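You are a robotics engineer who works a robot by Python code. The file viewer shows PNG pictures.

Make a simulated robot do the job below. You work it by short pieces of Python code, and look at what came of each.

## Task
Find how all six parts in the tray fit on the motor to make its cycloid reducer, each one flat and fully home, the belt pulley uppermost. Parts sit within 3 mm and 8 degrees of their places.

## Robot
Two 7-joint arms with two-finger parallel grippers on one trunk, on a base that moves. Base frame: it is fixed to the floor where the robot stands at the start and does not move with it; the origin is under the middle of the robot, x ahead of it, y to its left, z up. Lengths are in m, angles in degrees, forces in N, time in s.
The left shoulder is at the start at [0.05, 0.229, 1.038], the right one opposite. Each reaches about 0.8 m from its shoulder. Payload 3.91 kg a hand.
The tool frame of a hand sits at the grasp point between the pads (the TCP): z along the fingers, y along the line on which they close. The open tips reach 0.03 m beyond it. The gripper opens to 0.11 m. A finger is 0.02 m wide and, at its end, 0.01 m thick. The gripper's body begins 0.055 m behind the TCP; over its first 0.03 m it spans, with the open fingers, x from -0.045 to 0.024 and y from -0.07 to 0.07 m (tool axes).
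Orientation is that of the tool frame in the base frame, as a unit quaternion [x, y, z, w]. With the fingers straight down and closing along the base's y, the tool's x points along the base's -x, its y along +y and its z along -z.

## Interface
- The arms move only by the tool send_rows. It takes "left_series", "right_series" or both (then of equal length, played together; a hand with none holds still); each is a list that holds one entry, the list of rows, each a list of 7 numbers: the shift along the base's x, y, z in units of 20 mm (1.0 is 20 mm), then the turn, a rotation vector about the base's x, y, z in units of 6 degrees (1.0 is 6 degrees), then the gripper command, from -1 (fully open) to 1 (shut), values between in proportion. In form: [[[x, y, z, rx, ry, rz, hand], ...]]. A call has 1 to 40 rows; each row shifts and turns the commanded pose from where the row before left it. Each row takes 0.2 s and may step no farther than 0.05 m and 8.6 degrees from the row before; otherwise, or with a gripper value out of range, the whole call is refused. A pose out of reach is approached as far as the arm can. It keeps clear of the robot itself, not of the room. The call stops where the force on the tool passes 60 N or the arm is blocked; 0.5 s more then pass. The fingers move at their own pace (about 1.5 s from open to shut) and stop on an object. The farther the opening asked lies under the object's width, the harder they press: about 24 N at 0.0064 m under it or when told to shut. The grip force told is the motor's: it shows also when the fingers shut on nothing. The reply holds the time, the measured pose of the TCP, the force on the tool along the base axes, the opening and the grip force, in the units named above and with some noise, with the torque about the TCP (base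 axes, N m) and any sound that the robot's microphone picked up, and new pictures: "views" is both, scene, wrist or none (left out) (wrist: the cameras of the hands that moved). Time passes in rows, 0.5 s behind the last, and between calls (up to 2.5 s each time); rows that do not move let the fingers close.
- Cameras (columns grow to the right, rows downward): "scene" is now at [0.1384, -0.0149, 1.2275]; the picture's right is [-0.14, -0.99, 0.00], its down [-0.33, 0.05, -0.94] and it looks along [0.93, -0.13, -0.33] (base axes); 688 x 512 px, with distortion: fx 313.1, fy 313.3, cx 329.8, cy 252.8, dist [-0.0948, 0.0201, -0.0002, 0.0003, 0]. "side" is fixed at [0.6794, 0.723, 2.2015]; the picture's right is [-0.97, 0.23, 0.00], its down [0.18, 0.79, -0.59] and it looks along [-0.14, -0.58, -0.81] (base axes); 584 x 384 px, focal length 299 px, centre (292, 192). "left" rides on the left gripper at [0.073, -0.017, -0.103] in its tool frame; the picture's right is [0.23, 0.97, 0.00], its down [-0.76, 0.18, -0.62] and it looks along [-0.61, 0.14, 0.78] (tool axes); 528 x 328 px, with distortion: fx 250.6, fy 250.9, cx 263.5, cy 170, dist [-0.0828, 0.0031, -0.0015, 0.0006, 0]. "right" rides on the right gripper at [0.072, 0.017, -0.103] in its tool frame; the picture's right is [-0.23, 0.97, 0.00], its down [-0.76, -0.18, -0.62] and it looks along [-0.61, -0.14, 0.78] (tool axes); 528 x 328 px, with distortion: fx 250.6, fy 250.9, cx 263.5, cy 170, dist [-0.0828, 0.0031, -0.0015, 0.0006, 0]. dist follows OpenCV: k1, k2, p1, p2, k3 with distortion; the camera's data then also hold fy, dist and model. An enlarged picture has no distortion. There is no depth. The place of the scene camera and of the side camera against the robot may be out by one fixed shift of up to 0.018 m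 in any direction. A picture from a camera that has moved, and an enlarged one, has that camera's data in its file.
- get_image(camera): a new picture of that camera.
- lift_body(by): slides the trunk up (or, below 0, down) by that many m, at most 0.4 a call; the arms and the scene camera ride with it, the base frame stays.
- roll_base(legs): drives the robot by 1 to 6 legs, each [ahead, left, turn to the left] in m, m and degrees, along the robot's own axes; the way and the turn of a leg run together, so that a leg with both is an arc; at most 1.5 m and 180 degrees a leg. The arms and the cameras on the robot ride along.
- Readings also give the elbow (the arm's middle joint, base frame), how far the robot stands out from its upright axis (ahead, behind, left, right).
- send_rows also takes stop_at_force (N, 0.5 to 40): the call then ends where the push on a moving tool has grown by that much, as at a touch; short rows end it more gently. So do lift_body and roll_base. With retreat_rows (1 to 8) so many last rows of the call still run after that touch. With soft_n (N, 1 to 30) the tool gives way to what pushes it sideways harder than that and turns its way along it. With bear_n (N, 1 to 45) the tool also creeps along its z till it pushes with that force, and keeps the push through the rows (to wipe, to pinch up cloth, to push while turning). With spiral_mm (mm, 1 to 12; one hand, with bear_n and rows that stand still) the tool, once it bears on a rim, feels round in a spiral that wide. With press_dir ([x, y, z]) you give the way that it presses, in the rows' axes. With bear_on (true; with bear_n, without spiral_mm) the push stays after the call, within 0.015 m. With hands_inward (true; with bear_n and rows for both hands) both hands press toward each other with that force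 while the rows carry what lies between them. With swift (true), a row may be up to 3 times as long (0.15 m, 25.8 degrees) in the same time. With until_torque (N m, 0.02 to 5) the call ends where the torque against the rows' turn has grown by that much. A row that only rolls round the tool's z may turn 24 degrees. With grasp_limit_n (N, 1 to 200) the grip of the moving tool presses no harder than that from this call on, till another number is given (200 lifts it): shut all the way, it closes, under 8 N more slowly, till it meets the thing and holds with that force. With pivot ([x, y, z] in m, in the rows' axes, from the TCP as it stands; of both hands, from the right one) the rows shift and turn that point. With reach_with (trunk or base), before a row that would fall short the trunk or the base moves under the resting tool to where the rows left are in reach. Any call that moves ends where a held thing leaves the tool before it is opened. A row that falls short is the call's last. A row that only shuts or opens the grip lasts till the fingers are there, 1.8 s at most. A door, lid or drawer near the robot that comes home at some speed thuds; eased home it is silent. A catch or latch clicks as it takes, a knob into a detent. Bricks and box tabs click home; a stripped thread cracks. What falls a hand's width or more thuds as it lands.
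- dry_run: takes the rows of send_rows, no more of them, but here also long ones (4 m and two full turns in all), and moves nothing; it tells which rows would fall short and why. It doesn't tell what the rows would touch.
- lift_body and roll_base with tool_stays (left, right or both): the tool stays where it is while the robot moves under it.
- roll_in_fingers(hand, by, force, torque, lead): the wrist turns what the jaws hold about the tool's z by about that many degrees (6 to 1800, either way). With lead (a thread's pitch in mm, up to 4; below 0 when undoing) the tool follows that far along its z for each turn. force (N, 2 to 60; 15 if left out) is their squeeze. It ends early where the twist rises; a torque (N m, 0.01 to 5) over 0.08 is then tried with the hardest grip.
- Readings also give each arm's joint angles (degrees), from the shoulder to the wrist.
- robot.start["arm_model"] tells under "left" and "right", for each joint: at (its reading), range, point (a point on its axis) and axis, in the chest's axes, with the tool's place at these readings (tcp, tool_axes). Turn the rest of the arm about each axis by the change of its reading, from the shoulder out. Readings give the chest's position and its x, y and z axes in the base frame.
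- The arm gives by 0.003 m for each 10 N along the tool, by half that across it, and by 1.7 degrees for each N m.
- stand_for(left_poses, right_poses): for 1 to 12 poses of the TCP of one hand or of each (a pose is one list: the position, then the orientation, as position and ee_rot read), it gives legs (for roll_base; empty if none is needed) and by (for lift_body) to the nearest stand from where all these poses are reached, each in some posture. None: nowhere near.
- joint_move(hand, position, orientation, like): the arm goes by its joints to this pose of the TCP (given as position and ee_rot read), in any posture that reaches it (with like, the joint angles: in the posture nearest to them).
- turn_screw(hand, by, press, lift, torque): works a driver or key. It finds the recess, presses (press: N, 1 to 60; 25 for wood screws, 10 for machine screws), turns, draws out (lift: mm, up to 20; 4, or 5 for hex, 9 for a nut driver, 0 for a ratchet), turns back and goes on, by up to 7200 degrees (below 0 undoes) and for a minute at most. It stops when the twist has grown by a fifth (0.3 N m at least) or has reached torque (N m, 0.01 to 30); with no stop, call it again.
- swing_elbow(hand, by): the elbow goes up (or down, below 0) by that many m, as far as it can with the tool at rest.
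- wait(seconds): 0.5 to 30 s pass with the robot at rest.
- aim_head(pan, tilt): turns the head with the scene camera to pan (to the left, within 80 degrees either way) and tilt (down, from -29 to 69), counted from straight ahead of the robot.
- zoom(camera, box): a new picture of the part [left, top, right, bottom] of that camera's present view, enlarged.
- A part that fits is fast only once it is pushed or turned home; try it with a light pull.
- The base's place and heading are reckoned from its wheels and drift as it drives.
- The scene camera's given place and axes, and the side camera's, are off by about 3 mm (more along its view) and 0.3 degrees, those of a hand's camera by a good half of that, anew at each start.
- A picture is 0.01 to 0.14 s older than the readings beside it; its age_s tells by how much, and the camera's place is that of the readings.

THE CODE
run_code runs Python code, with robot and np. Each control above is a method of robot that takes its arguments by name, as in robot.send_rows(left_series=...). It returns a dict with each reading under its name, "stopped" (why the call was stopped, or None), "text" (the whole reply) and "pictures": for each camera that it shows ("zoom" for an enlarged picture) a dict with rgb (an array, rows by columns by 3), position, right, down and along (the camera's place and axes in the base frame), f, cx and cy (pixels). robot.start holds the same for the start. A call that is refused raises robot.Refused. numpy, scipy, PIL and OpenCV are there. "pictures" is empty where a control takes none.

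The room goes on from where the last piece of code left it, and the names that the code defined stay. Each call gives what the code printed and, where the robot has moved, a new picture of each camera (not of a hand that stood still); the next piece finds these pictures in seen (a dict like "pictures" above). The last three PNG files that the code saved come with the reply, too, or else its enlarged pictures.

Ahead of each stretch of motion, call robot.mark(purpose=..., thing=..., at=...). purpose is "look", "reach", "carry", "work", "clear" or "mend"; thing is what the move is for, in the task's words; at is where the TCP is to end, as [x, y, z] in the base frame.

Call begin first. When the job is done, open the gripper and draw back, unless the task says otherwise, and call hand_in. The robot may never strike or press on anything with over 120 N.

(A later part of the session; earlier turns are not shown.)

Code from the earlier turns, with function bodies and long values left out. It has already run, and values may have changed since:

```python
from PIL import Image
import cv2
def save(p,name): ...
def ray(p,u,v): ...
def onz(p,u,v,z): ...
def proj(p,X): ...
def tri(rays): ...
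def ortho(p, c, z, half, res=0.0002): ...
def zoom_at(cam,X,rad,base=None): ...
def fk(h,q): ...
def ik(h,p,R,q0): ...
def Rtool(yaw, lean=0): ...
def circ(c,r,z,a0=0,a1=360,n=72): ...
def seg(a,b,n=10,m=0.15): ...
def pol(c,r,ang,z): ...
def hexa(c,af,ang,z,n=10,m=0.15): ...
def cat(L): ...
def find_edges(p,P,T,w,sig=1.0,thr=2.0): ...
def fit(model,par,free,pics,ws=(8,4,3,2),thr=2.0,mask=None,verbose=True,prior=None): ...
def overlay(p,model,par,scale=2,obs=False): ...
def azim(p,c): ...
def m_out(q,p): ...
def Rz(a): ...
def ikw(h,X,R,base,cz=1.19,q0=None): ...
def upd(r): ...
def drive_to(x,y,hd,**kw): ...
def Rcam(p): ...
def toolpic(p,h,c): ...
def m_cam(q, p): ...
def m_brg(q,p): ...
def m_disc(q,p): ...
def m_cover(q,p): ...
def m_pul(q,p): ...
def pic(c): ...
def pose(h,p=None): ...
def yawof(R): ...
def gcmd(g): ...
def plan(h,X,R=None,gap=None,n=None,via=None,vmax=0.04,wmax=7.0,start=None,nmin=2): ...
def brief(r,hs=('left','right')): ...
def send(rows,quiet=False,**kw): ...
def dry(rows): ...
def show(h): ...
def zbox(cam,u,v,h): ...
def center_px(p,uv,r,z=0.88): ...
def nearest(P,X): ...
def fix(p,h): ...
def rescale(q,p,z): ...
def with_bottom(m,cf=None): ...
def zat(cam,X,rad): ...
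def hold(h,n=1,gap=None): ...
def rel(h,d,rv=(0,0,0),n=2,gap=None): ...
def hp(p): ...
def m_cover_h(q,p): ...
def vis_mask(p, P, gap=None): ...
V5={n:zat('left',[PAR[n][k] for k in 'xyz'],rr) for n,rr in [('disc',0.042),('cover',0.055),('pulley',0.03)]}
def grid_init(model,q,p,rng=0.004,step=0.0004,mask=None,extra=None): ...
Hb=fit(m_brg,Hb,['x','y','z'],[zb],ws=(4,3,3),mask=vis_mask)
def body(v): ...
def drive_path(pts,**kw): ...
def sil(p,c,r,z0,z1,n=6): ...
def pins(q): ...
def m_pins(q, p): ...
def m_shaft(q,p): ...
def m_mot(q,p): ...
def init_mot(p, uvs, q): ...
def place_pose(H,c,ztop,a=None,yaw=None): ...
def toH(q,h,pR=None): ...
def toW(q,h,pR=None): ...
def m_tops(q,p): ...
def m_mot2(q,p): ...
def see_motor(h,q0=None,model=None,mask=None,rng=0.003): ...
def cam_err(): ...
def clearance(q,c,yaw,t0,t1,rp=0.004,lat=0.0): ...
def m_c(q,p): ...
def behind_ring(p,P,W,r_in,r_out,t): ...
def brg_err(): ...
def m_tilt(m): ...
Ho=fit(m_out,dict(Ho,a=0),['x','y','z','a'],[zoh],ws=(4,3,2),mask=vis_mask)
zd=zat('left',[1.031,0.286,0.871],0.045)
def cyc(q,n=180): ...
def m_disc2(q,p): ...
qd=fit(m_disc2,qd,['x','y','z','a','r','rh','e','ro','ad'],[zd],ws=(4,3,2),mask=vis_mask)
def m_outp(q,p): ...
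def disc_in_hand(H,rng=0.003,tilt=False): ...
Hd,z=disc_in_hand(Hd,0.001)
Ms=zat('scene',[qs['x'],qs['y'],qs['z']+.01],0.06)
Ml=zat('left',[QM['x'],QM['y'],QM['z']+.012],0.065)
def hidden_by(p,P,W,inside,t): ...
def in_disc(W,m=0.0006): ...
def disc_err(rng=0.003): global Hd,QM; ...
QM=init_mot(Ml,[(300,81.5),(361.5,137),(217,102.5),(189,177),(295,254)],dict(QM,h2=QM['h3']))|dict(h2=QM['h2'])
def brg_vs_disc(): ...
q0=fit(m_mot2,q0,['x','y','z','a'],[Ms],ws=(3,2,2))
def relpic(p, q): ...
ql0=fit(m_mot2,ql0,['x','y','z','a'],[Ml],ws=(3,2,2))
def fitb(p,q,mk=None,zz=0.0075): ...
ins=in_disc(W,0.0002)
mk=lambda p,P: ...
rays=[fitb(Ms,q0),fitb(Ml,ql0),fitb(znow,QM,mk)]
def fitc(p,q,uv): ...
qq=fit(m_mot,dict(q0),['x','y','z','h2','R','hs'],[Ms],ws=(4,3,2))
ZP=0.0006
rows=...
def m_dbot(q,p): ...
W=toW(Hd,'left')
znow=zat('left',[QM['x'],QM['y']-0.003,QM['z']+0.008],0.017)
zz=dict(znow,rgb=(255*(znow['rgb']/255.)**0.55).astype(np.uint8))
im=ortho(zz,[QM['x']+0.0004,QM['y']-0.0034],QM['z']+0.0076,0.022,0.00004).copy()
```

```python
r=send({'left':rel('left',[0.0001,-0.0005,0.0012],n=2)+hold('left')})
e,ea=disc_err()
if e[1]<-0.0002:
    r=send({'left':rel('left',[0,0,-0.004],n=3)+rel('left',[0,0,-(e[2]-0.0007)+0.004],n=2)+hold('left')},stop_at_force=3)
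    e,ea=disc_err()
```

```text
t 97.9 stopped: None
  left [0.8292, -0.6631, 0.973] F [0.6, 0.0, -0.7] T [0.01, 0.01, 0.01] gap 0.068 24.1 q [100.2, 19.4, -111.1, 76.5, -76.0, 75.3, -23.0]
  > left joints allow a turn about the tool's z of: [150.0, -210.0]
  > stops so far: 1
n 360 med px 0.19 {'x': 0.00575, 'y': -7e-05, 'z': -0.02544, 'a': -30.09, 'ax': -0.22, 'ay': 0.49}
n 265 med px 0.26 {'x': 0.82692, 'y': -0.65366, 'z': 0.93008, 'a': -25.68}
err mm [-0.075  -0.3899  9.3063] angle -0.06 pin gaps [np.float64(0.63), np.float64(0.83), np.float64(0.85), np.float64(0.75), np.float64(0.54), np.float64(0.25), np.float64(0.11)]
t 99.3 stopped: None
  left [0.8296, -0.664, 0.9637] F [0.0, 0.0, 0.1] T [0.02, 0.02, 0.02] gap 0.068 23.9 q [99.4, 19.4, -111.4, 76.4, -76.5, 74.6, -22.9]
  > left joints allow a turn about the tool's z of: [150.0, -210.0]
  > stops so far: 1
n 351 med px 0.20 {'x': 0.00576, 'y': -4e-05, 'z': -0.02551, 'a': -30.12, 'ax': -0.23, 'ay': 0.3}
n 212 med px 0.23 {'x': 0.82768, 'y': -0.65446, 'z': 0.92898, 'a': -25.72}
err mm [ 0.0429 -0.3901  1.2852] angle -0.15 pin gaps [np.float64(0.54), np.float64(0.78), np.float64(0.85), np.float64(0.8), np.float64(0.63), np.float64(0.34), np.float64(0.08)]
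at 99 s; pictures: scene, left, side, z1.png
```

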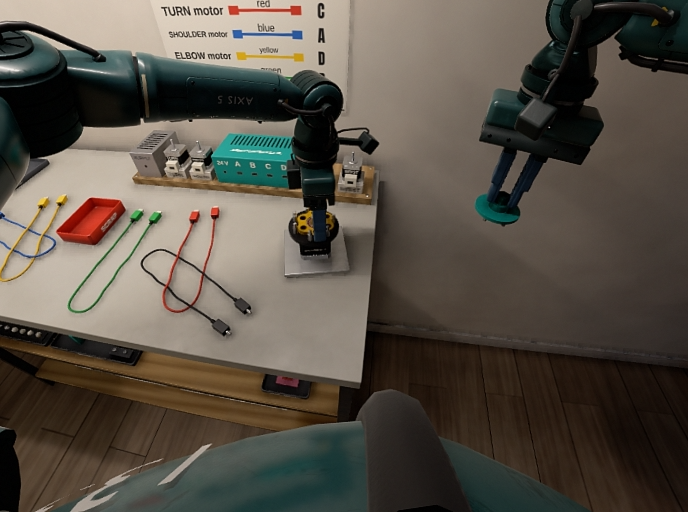

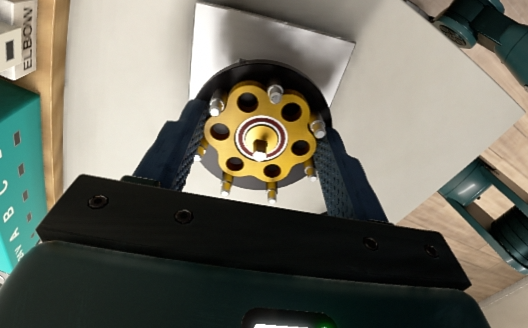

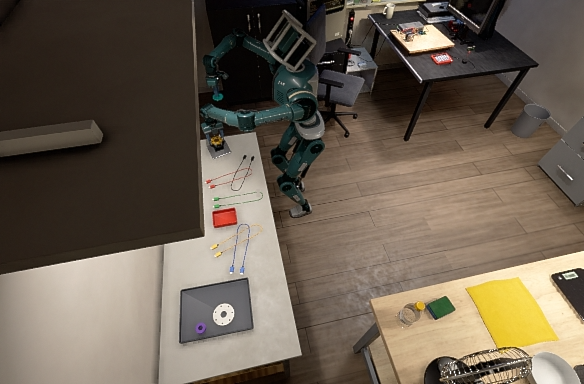

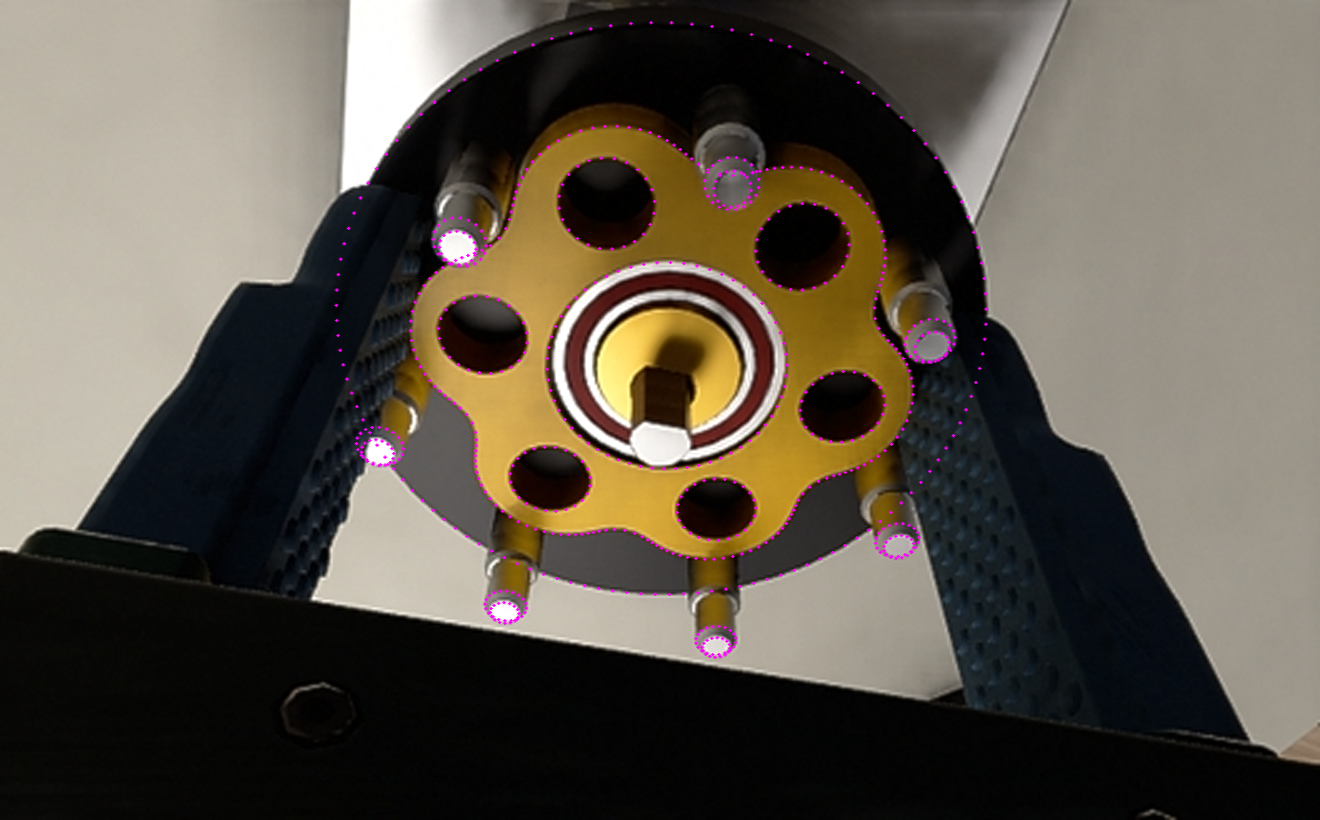

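```python
p,R=pose('left')
robot.mark(purpose='work',thing='press the cycloid disc home',at=[float(p[0]),float(p[1]),float(p[2]-0.001)])
r=send({'left':rel('left',[-0.0001,0.0008,0],rv=[0,0,0.1],n=1)+hold('left')+rel('left',[0,0,-0.005],n=2)+hold('left',1)})
e,ea=disc_err()
robot.mark(purpose='clear',thing='cycloid disc',at=[0.85,-0.43,1.06])
r=send({'left':rel('left',[0,0,0.004],n=1)+rel('left',[0,0,0.001],n=1,gap=0.078)})
W=toW(dict(Hd,ax=0,ay=0),'left'); zf=zat('left',[W[k] for k in 'xyz'],0.04)
W=grid_init(m_disc2,W,zf,0.0015,0.0002,vis_mask); W=fit(m_tilt(m_disc2),W,['x','y','z','a','ax','ay'],[zf],ws=(4,3,2),mask=vis_mask)
Hd=toH(W,'left'); e,ea=disc_err(); EDISC=(e,ea)
```

```text
t 100.4 stopped: None
  left [0.8296, -0.664, 0.9636] F [0.7, 2.2, 9.1] T [0.06, 0.19, 0.01] gap 0.068 24.3 q [99.2, 19.2, -111.3, 76.1, -76.5, 74.6, -23.2]
  > left joints allow a turn about the tool's z of: [150.0, -210.0]
  > stops so far: 1
n 348 med px 0.21 {'x': 0.00575, 'y': -5e-05, 'z': -0.0255, 'a': -30.13, 'ax': -0.25, 'ay': 0.14}
n 208 med px 0.23 {'x': 0.82771, 'y': -0.65444, 'z': 0.92901, 'a': -25.77}
err mm [ 0.0006 -0.3737  1.1662] angle -0.10 pin gaps [np.float64(0.57), np.float64(0.79), np.float64(0.83), np.float64(0.77), np.float64(0.59), np.float64(0.32), np.float64(0.11)]
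t 101.4 stopped: None
  left [0.8289, -0.6622, 0.9636] F [1.1, -0.7, -0.3] T [0.04, -0.02, 0.01] gap 0.0781 0.0 q [99.3, 19.5, -111.3, 76.5, -76.6, 74.6, -23.0]
  > left joints allow a turn about the tool's z of: [150.0, -210.0]
  > stops so far: 1
n 372 med px 0.19 {'x': 0.82816, 'y': -0.65819, 'z': 0.9391, 'a': 72.78, 'ax': -0.28, 'ay': -0.21}
n 364 med px 0.20 {'x': 0.00491, 'y': 4e-05, 'z': -0.02524, 'a': -30.09, 'ax': -0.21, 'ay': 0.15}
n 246 med px 0.25 {'x': 0.82744, 'y': -0.65497, 'z': 0.9303, 'a': -25.7}
err mm [ 0.0216 -0.3518  1.1682] angle -0.06 pin gaps [np.float64(0.53), np.float64(0.75), np.float64(0.81), np.float64(0.76), np.float64(0.61), np.float64(0.36), np.float64(0.13)]
at 101 s; pictures: scene, left, side, z1.png
```

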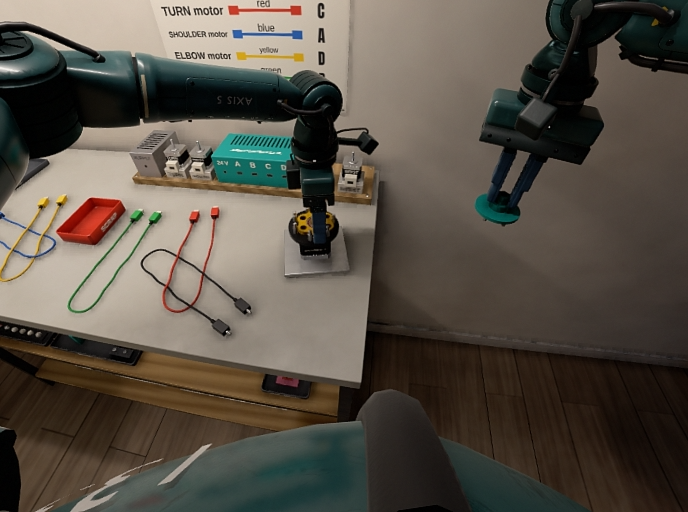

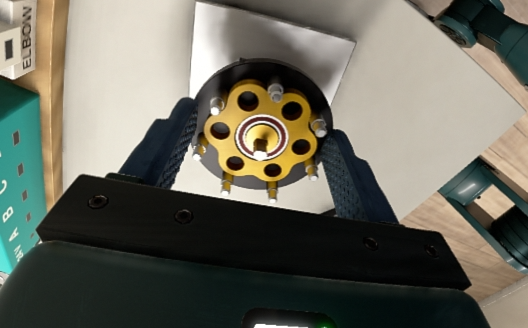

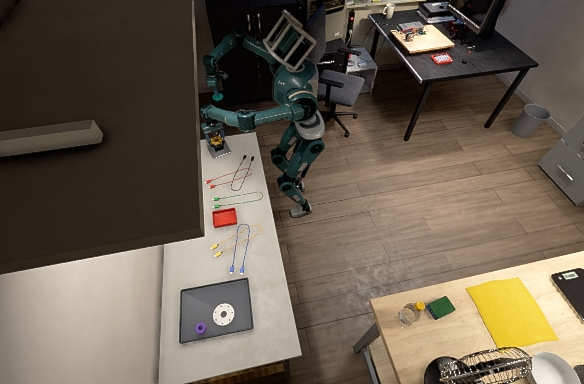

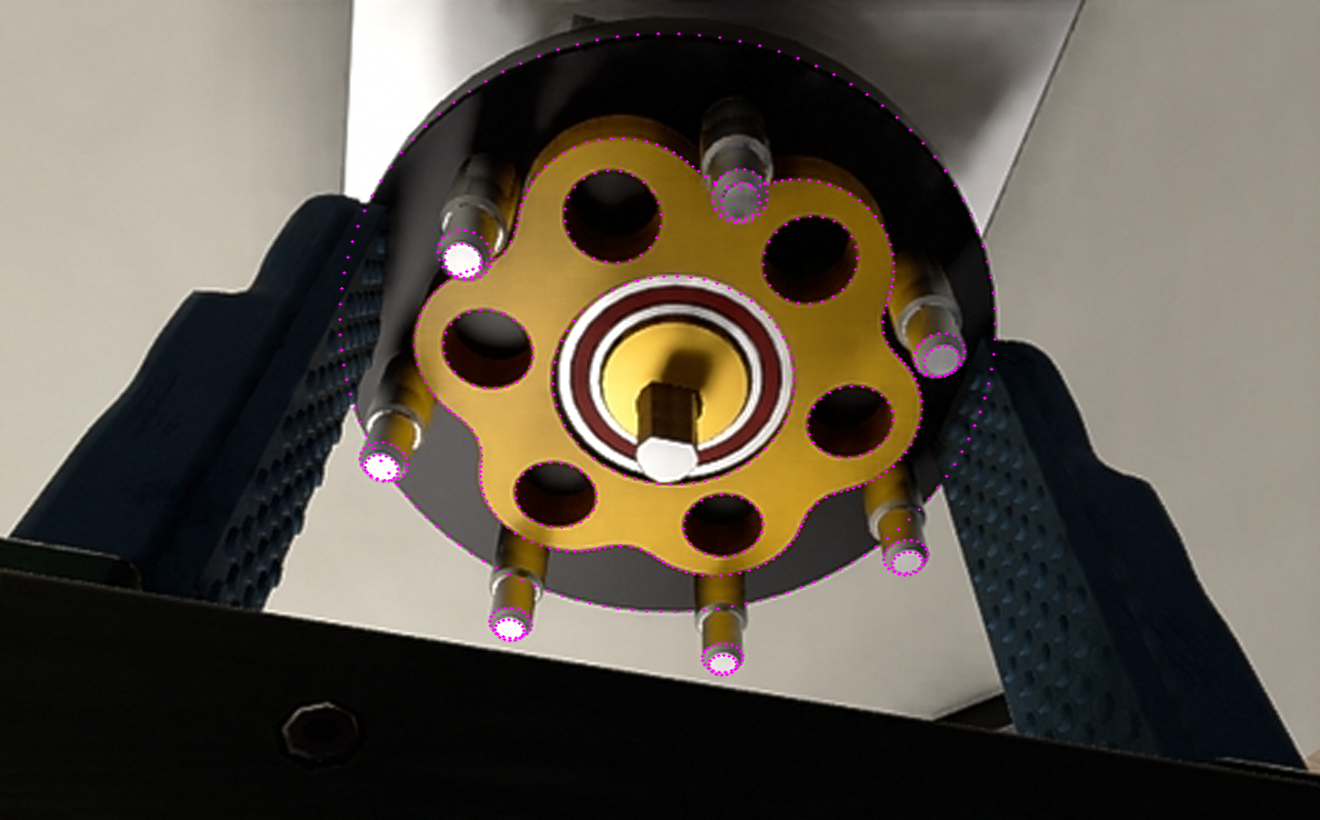

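```python
p,R=pose('left')
up=rel('left',[0,0,0.012],n=1)+rel('left',[0,0,0.022],n=1)
rowsL=up+plan('left',body([0.575,0.37,1.06]),Rtool(14),gap=0.058,via=[p+[0,0,0.1]],start=(p+[0,0,0.034],R),n=15)
AD=QM['a']-360/7+30+EDISC[1]   # disc holes
Ho['a']=0.0
tg,yw=place_pose(Ho,(QM['x'],QM['y']),QM['z']+0.027+0.005,a=AD+30); print(tg,yw)
rowsR=plan('right',tg,Rtool(yw),via=[[tg[0],tg[1]-0.02,1.09],tg+[0,0,0.05]],n=13)+hold('right')
rows={'left':rowsL+[[0.]*6+[gcmd(0.058)]]*7,'right':hold('right',10)+rowsR}
d=dry(rows)
def in_circ(W,R_,r_=0): return lambda X:(np.hypot(X[:,0]-W['x'],X[:,1]-W['y'])<R_)&(np.hypot(X[:,0]-W['x'],X[:,1]-W['y'])>=r_)
def m_out2(q,p):
    c=(q['x'],q['y']); z=q['z']; az=azim(p,c)
    return cat([circ(c,q['R'],z,n=120),circ(c,q['rh'],z+q['hh'],az-60,az+60,20),circ(c,q['rb'],z+q['hx'],n=40)])
def out_err(rng=0.003):
    global QM
    z0=hp(fix(zbox('right',264,115,52),'right'))
    H=fit(m_out2,Ho,['x','y'],[z0],ws=(4,3,2),mask=vis_mask); fit(m_tilt(m_out2),dict(Ho,ax=0,ay=0),['x','y','z','ax','ay'],[z0],ws=(5,3,2),mask=vis_mask)
    W=toW(H,'right'); mk=lambda p,P: vis_mask(p,P)&~hidden_by(p,P,W,in_circ(W,0.031),0.005)
    q,z=see_motor('right',QM,mask=mk,rng=rng); QM=q
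    ap=q['a']-360/7; c=pol((q['x'],q['y']),0.00015,ap,0)
    e=np.array([W['x']-c[0],W['y']-c[1],W['z']-0.005-q['z']-ZP]); ea=(W['a']-(ap+EDISC[1])+30)%60-30
    print('err mm',e*1000,'angle %.2f'%ea)
    Image.fromarray(overlay(z,lambda q_,p:cat([m_mot2(q,p),m_out2(W,p)]),q,2.5)).save('z1.png')
    return e,ea
if d['text'].startswith('every'):
    robot.mark(purpose='carry',thing='output flange onto the shaft and into the disc (the left hand draws back)',at=[float(tg[0]),float(tg[1]),float(tg[2]-0.019)])
    r=send(rows); p,R=show('right')
    e,ea=out_err()
    Ms=zat('scene',[QM['x']-0.007,QM['y']-0.001,QM['z']+0.028],0.048); Image.fromarray(cv2.resize(Ms['rgb'],None,fx=2,fy=2)).save('z3.png')
```

```text
[ 0.827  -0.6548  1.0032] -17.195830431366474
dry: every row is in reach
t 106.5 stopped: None
  left [0.8732, -0.3854, 1.0599] F [0.3, -0.1, 0.2] T [0.0, -0.02, -0.02] gap 0.0579 0.2 q [103.9, 44.0, -103.9, 60.6, -79.3, 91.4, -149.8]
  right [0.8271, -0.6553, 1.0025] F [0.0, -0.1, -0.5] T [-0.01, -0.02, 0.03] gap 0.0162 24.1 q [96.4, -14.2, -103.7, 42.4, -74.6, 84.6, -108.4]
  > left joints allow a turn about the tool's z of: [20.0, -330.0]
  > right joints allow a turn about the tool's z of: [290.0, -60.0]
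  > stops so far: 1
right tcp [ 0.8268 -0.654   1.0027] yaw -17.37 z axis [ 0.0021 -0.002  -1.    ]
n 114 med px 0.44 {'x': 0.00049, 'y': -1e-05}
n 116 med px 0.27 {'x': 0.00044, 'y': -1e-05, 'z': -0.04103, 'ax': -0.22, 'ay': 0.75}
n 198 med px 0.17 {'x': 0.82695, 'y': -0.65404, 'z': 0.93088, 'a': -25.78}
err mm [ 0.3375 -0.0741 25.3513] angle -0.09
at 107 s; pictures: scene, right, left, side, z1.png, z3.png
```

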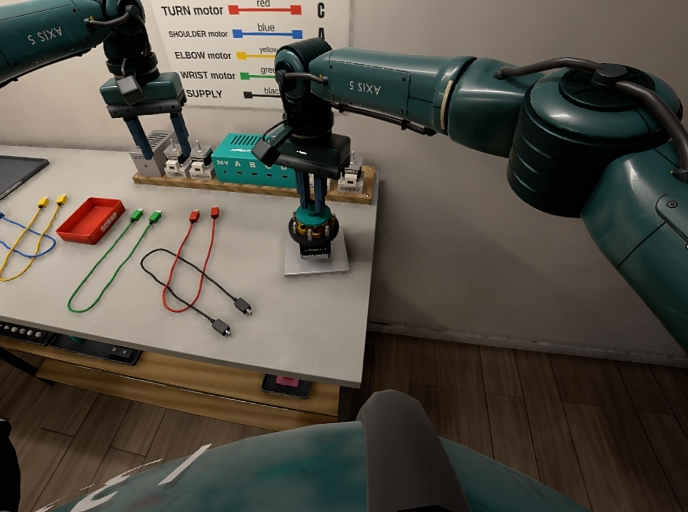

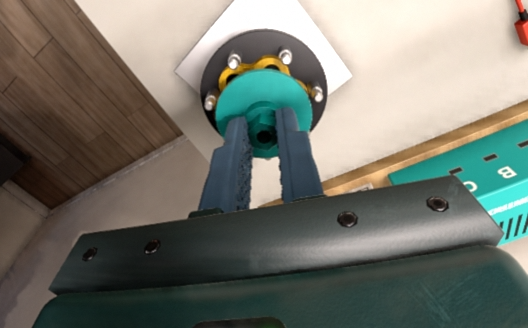

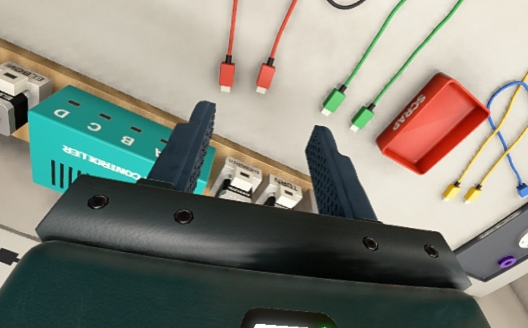

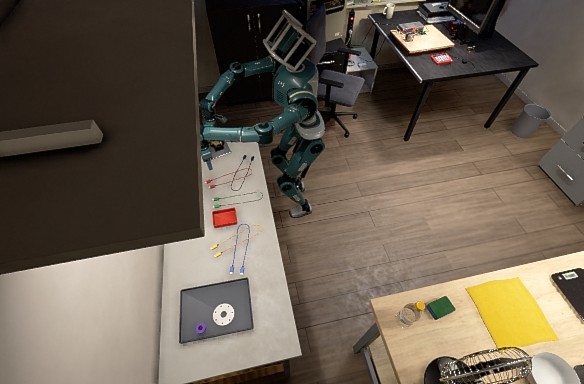

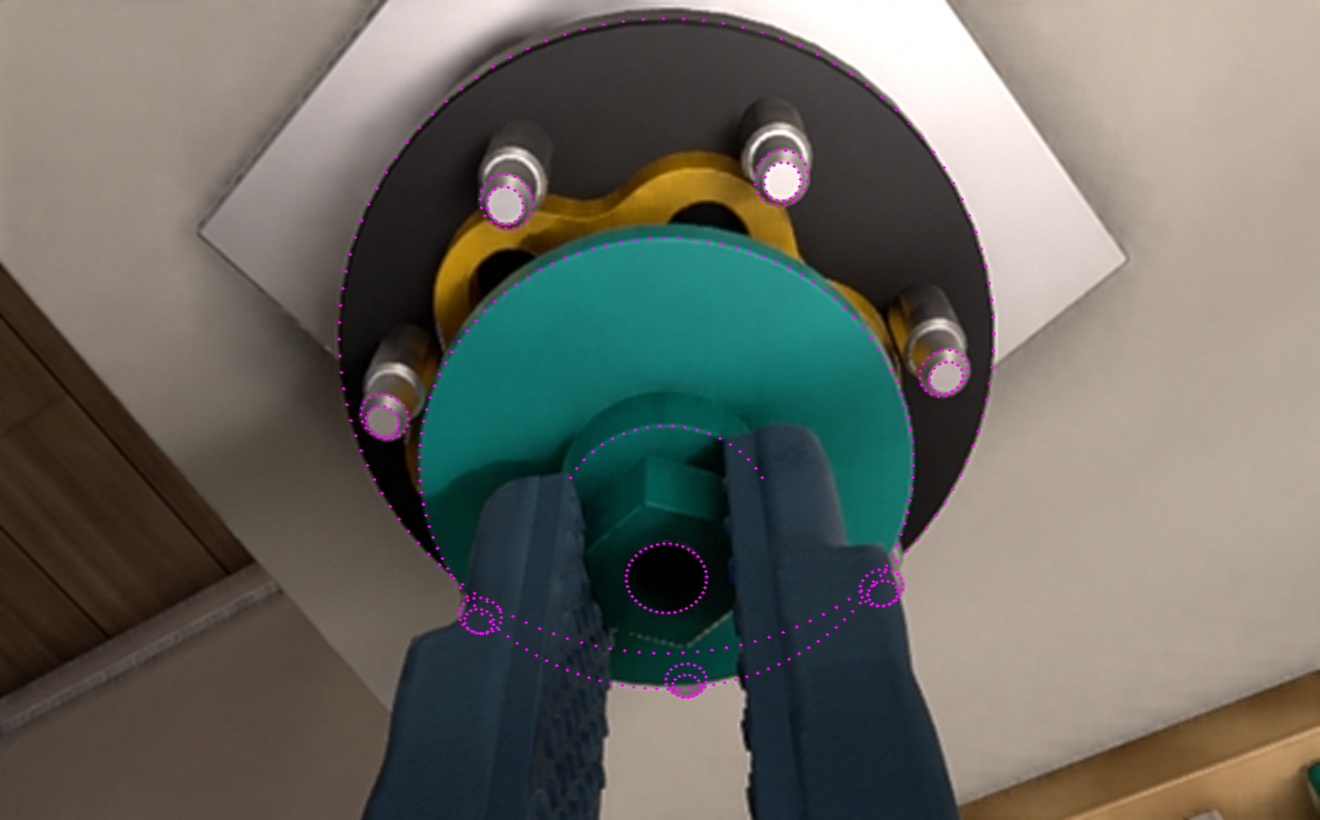

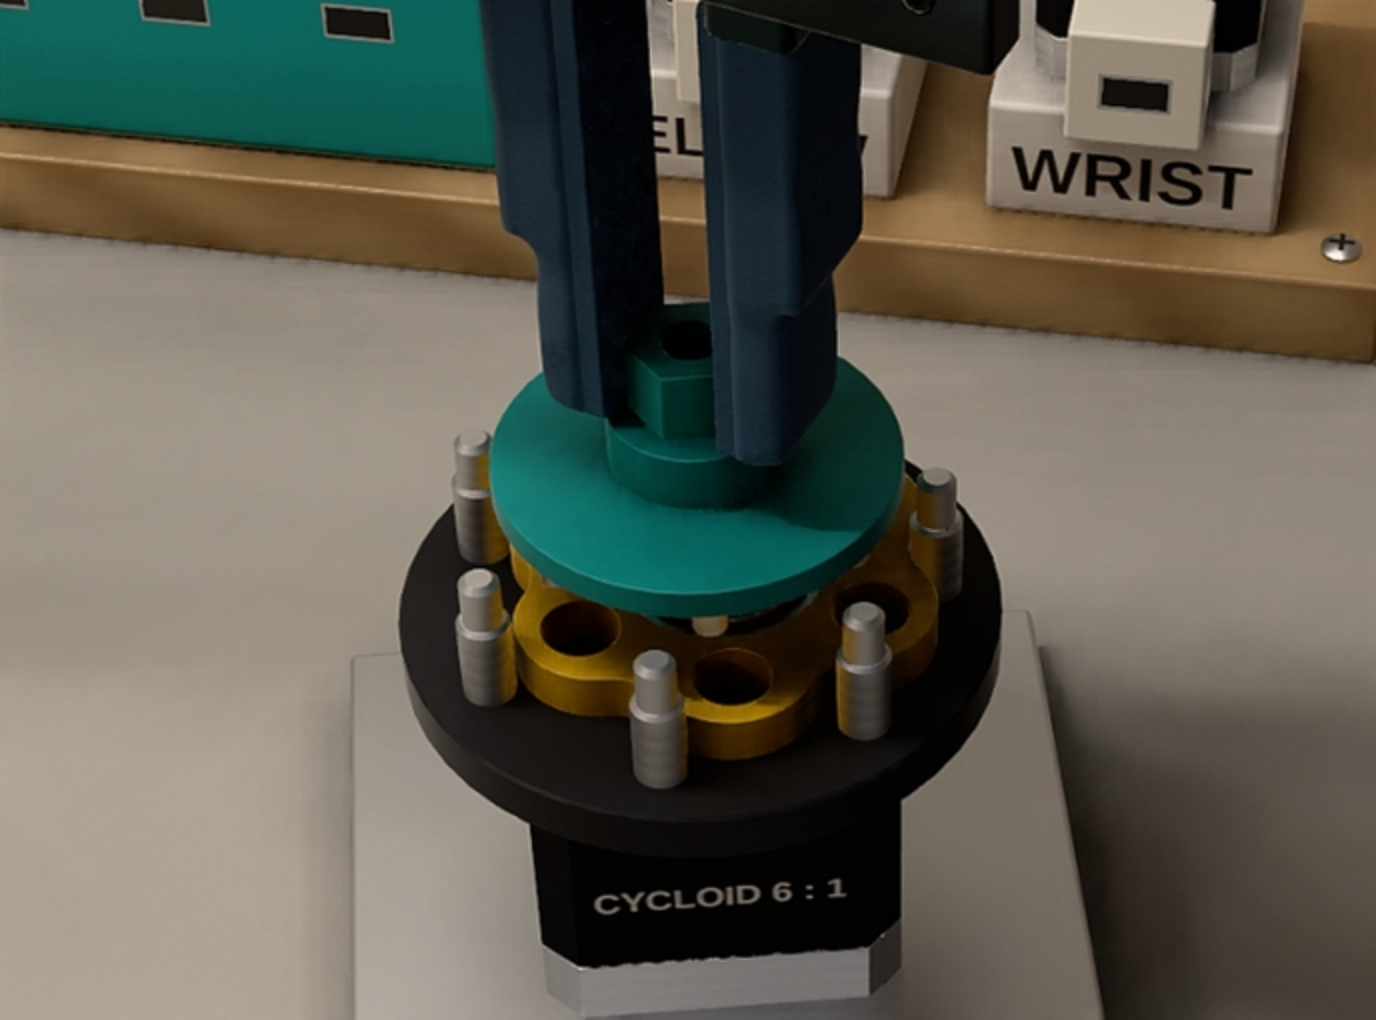

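```python
rows=rel('right',[-0.0003,0,-0.0015],n=1)+rel('right',[0,0,0.0168-e[2]+0.0015],n=4)+hold('right')
r=send({'right':rows},stop_at_force=3)
e,ea=out_err()
```

```text
t 107.9 stopped: None
  right [0.827, -0.6556, 0.9948] F [0.2, -0.8, -0.2] T [0.03, 0.0, -0.02] gap 0.0162 24.0 q [95.7, -14.3, -104.0, 42.3, -74.9, 84.0, -108.3]
  > right joints allow a turn about the tool's z of: [290.0, -60.0]
  > stops so far: 1
n 119 med px 0.39 {'x': 0.00049, 'y': -0.0}
n 121 med px 0.31 {'x': 0.00041, 'y': 2e-05, 'z': -0.04094, 'ax': -0.03, 'ay': 0.74}
n 229 med px 0.22 {'x': 0.827, 'y': -0.65325, 'z': 0.93116, 'a': -25.79}
err mm [ 0.24    0.1817 17.8317] angle -0.11
at 108 s; pictures: scene, right, side, z1.png
```

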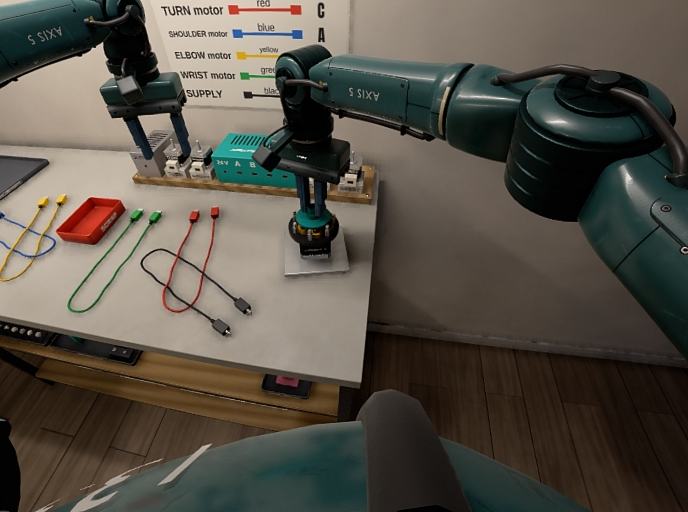

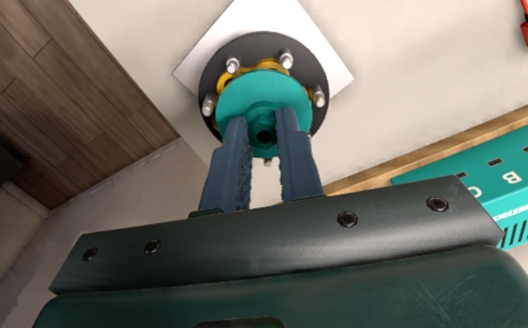

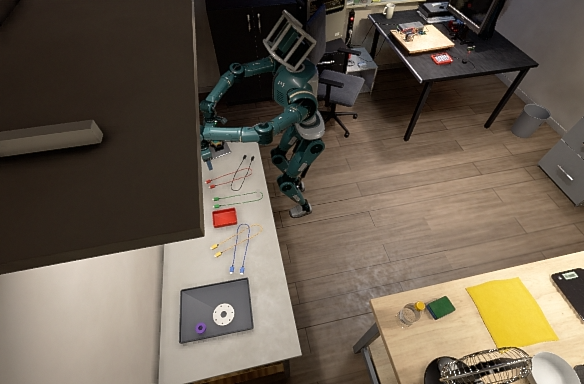

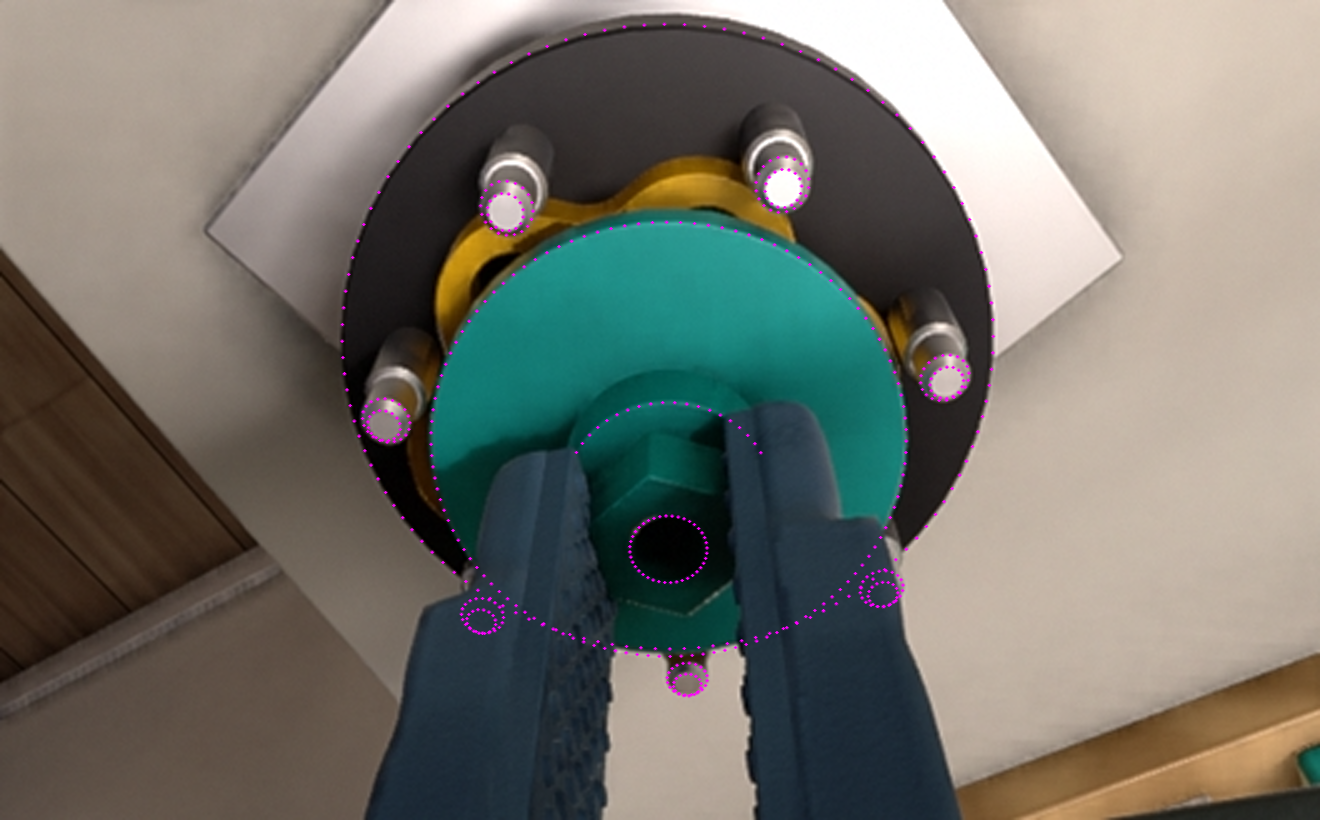

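```python
rows=rel('right',[-0.0001,-0.0007,-0.0003],n=1)+hold('right')+rel('right',[0,0,-0.004],n=3)+rel('right',[0,0,0.0080-e[2]+0.0043],n=2)+hold('right')
r=send({'right':rows},stop_at_force=3)
e,ea=out_err()
```

```text
t 110.2 stopped: stopped in row 8 (right hand): the force on the tool changed by as much as was asked; the commanded pose now lies on the row's line, as far along as the tool got
  right [0.8265, -0.6546, 0.9847] F [-0.2, 0.7, 0.5] T [0.04, -0.01, 0.01] gap 0.0162 24.6 q [94.8, -14.0, -104.3, 42.9, -75.4, 82.9, -108.0]
  > right joints allow a turn about the tool's z of: [280.0, -60.0]
  > stops so far: 1
  > stopped in row 8 (right hand): the force on the tool changed by as much as was asked; the commanded pose now lies on the row's line, as far along as the tool got
n 119 med px 0.36 {'x': 0.0005, 'y': -2e-05}
n 119 med px 0.33 {'x': 0.00048, 'y': 0.0, 'z': -0.04089, 'ax': 0.23, 'ay': 0.14}
n 226 med px 0.24 {'x': 0.82654, 'y': -0.65542, 'z': 0.93032, 'a': -25.75}
err mm [-0.1729 -0.0131  8.9883] angle -0.10
at 110 s; pictures: scene, right, side, z1.png
```

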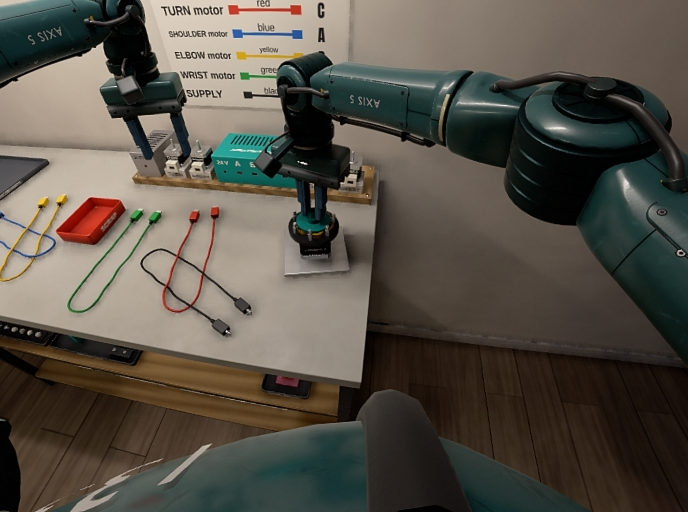

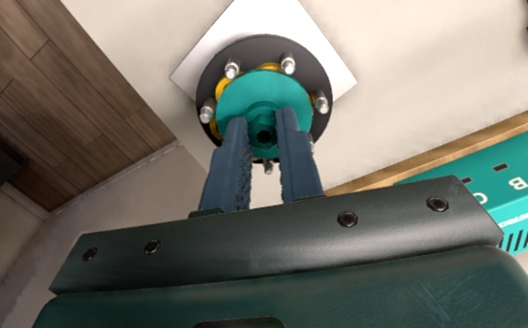

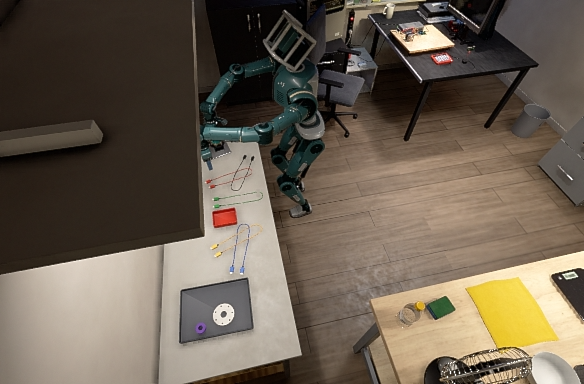

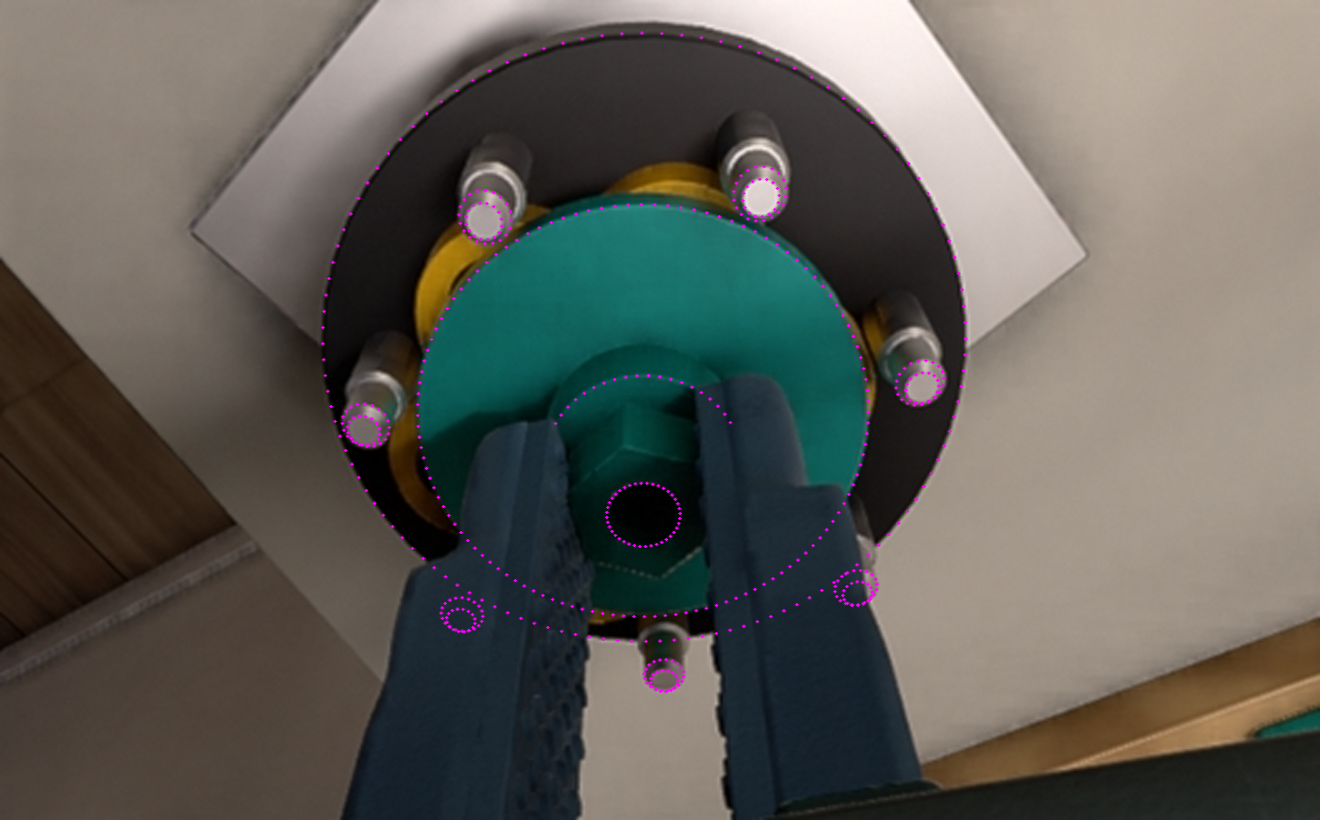

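```python
p,R=pose('right')
robot.mark(purpose='work',thing='press the output flange home',at=[float(p[0]),float(p[1]),float(p[2]-0.0005)])
r=send({'right':rel('right',[0,0,-0.0045],n=2)+hold('right',1)})
e,ea=out_err()
robot.mark(purpose='clear',thing='output flange',at=[0.88,-0.86,1.06])
r=send({'right':rel('right',[0,0,0.004],n=1)+rel('right',[0,0,0.001],n=1,gap=0.034)})
p,R=pose('right')
z0=zat('right',[QM['x'],QM['y'],QM['z']+0.018],0.037)
q,_=see_motor('right',QM,mask=lambda p_,P: vis_mask(p_,P)&~hidden_by(p_,P,toW(Ho,'right'),in_circ(toW(Ho,'right'),0.031),0.005)); QM=q
W=grid_init(m_out2,toW(Ho,'right'),z0,0.0015,0.0002,vis_mask); W=fit(m_tilt(m_out2),dict(W,ax=0,ay=0),['x','y','z','ax','ay'],[z0],ws=(4,3,2),mask=vis_mask); print('flange rel',1000*np.array([W[k]-q[k] for k in 'xyz']))
# next stand: cover with the right hand
for b in [(0.315,0.13,28),(0.32,0.14,30)]:
    print(b,Rz(b[2]).T@(np.array([0.899,0.333,0])-[b[0],b[1],0]),ikw('right',[0.899,0.333,0.895],Rtool(0),b,q0=r['right_joint angles']))
print('cover turn needed',(QM['a']-178.5+25.7)%(360/7)-25.7)
```

```text
t 110.9 stopped: None
  right [0.8265, -0.6545, 0.9847] F [-0.1, 1.0, 9.3] T [-0.1, 0.03, 0.02] gap 0.0162 24.0 q [94.7, -14.2, -104.4, 42.5, -75.4, 83.0, -108.2]
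  > right joints allow a turn about the tool's z of: [280.0, -60.0]
  > stops so far: 1
n 119 med px 0.39 {'x': 0.0005, 'y': -2e-05}
n 119 med px 0.36 {'x': 0.00047, 'y': 0.0, 'z': -0.04088, 'ax': 0.2, 'ay': 0.19}
n 231 med px 0.21 {'x': 0.82651, 'y': -0.65538, 'z': 0.93026, 'a': -25.76}
err mm [-0.1524 -0.0049  8.9548] angle -0.10
t 111.8 stopped: None
  right [0.827, -0.6553, 0.9868] F [0.3, -0.4, 0.1] T [-0.01, -0.02, 0.0] gap 0.0344 0.0 q [94.9, -14.0, -104.3, 42.9, -75.4, 83.1, -108.0]
  > right joints allow a turn about the tool's z of: [280.0, -60.0]
  > stops so far: 1
n 225 med px 0.21 {'x': 0.8276, 'y': -0.6531, 'z': 0.93051, 'a': -25.84}
n 131 med px 0.29 {'x': 0.82747, 'y': -0.65334, 'z': 0.94465, 'ax': 0.29, 'ay': 0.6}
flange rel [-0.126  -0.2318 14.1401]
(0.315, 0.13, 28) [ 0.6109 -0.0949  0.    ] (array([  85.7419,    5.6234, -108.4636,   40.4227,  -78.1652,   74.597 ,
       -118.1185]), np.float64(1.410054236886005e-08), np.float64(2.6369268883673716e-05), array([0.7449, 0.0862, 1.1606]))
(0.32, 0.14, 30) [ 0.5979 -0.1224  0.    ] (array([  87.4451,   12.7882, -109.5937,   50.8831,  -78.9327,   72.8637,
       -113.1483]), np.float64(3.978529173976429e-08), np.float64(5.739351587765155e-05), array([0.7678, 0.0761, 1.1696]))
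cover turn needed 1.3763453892082858
at 112 s; pictures: scene, right, side, z1.png
```

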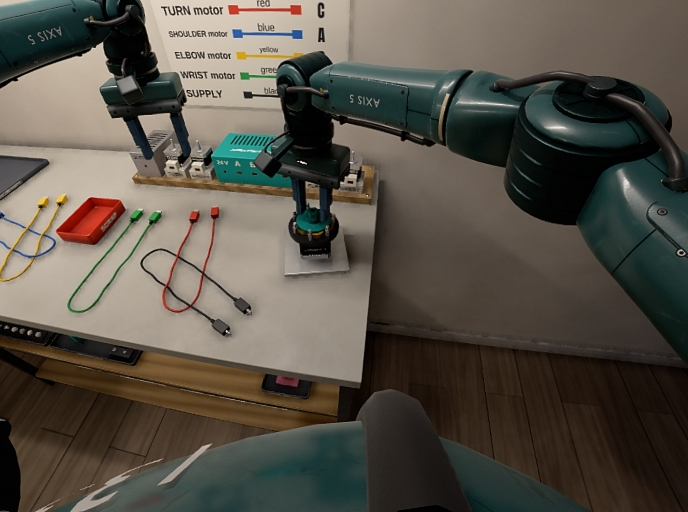

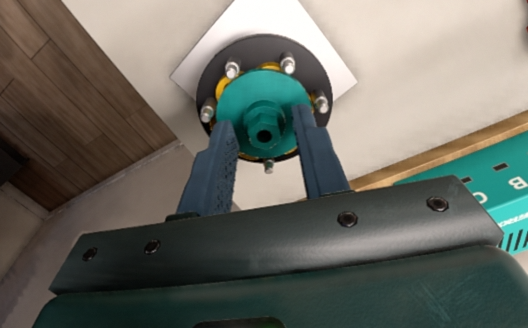

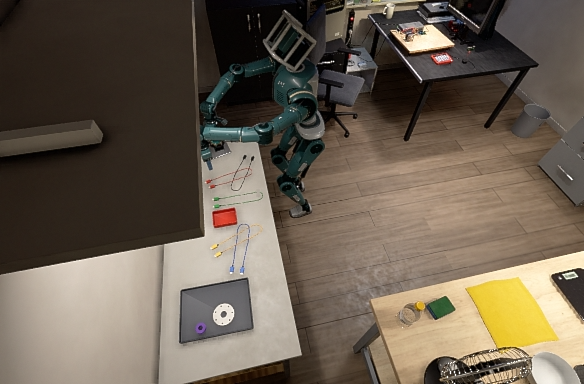

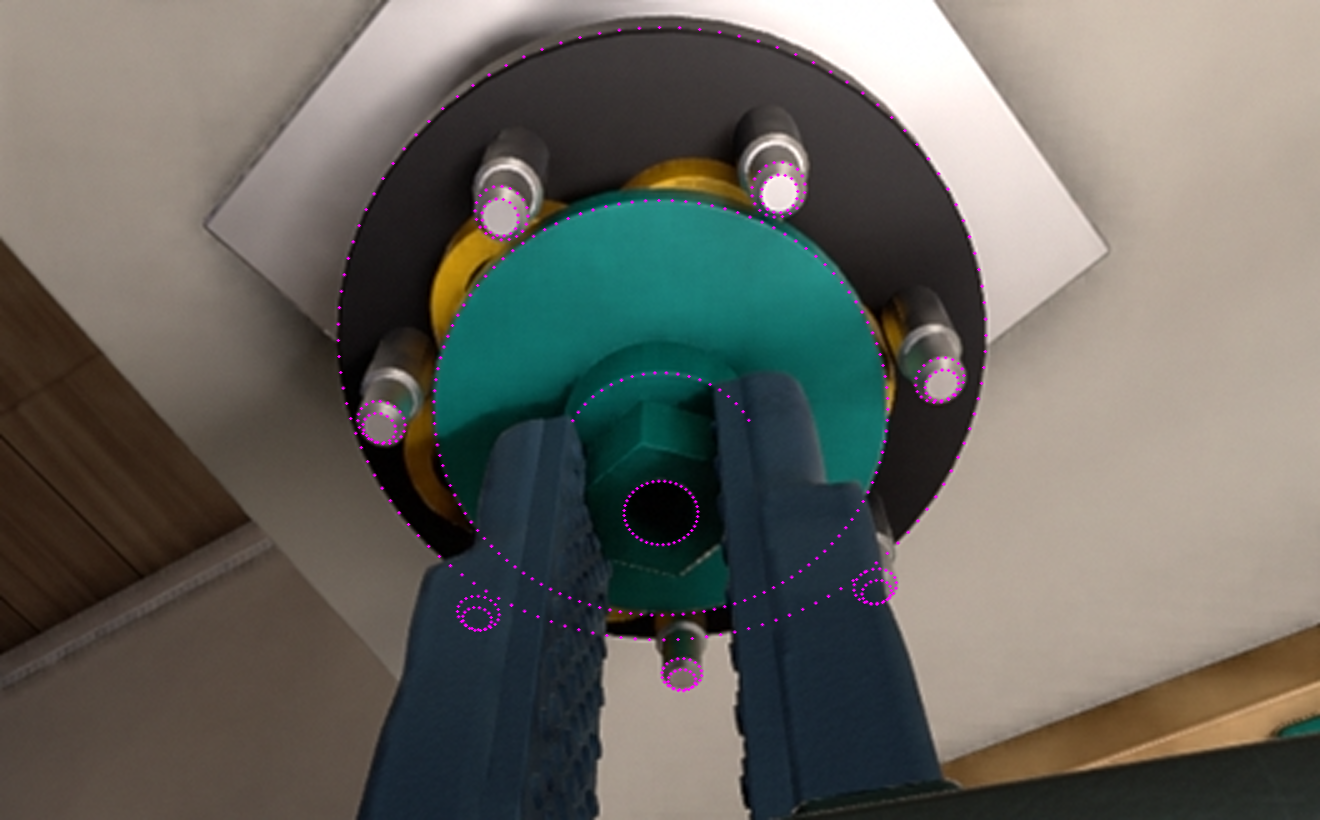

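```python
up=rel('right',[0,0,0.012],n=1)+rel('right',[0,0,0.018],n=1,gap=0.05)
tg=body([0.595,-0.10,1.05])
robot.mark(purpose='clear',thing='output flange',at=[float(v) for v in tg])
r=send({'right':up+plan('right',tg,Rtool(-18),gap=0.104,via=[p+[0,0,0.065]],start=(p+[0,0,0.030],R),n=8)})
Ms=zat('scene',[QM['x']-0.007,QM['y']-0.001,QM['z']+0.024],0.046); Image.fromarray(cv2.resize(Ms['rgb'],None,fx=2,fy=2)).save('z3.png'); MS_OUT=Ms
robot.mark(purpose='reach',thing='cover',at=[0.899,0.333,0.896])
r=drive_path([(0.295,-0.02,0),(0.315,0.13,28)]); brief(r); print(r['robot x, y, heading'],r['chest position'],r['chest axes'])
```

```text
t 114.2 stopped: None
  right [0.8868, -0.8589, 1.0487] F [-0.1, -0.5, -0.6] T [0.01, -0.04, 0.01] gap 0.1036 0.1 q [100.8, 13.0, -101.8, 53.7, -75.8, 88.9, -123.4]
  > right joints allow a turn about the tool's z of: [300.0, -50.0]
  > stops so far: 1
t 122.6 stopped: None
  left [0.6552, 0.734, 1.0601] F [0.5, 0.0, -0.6] T [0.04, 0.01, -0.01] gap 0.0579 0.1 q [103.9, 44.0, -103.8, 60.6, -79.2, 91.4, -149.8]
  right [0.8928, 0.326, 1.0492] F [0.0, -0.6, -0.2] T [0.03, -0.01, 0.02] gap 0.1036 0.0 q [100.8, 12.9, -101.8, 53.8, -75.8, 88.9, -123.3]
  > stops so far: 1
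[0.3205, 0.1412, 27.9] [0.3192, 0.1393, 1.1863] [[0.8839, 0.4677, 0.0004], [-0.4677, 0.8839, 0.0008], [0.0001, -0.0009, 1.0]]
at 123 s; pictures: scene, right, left, side, z3.png
```

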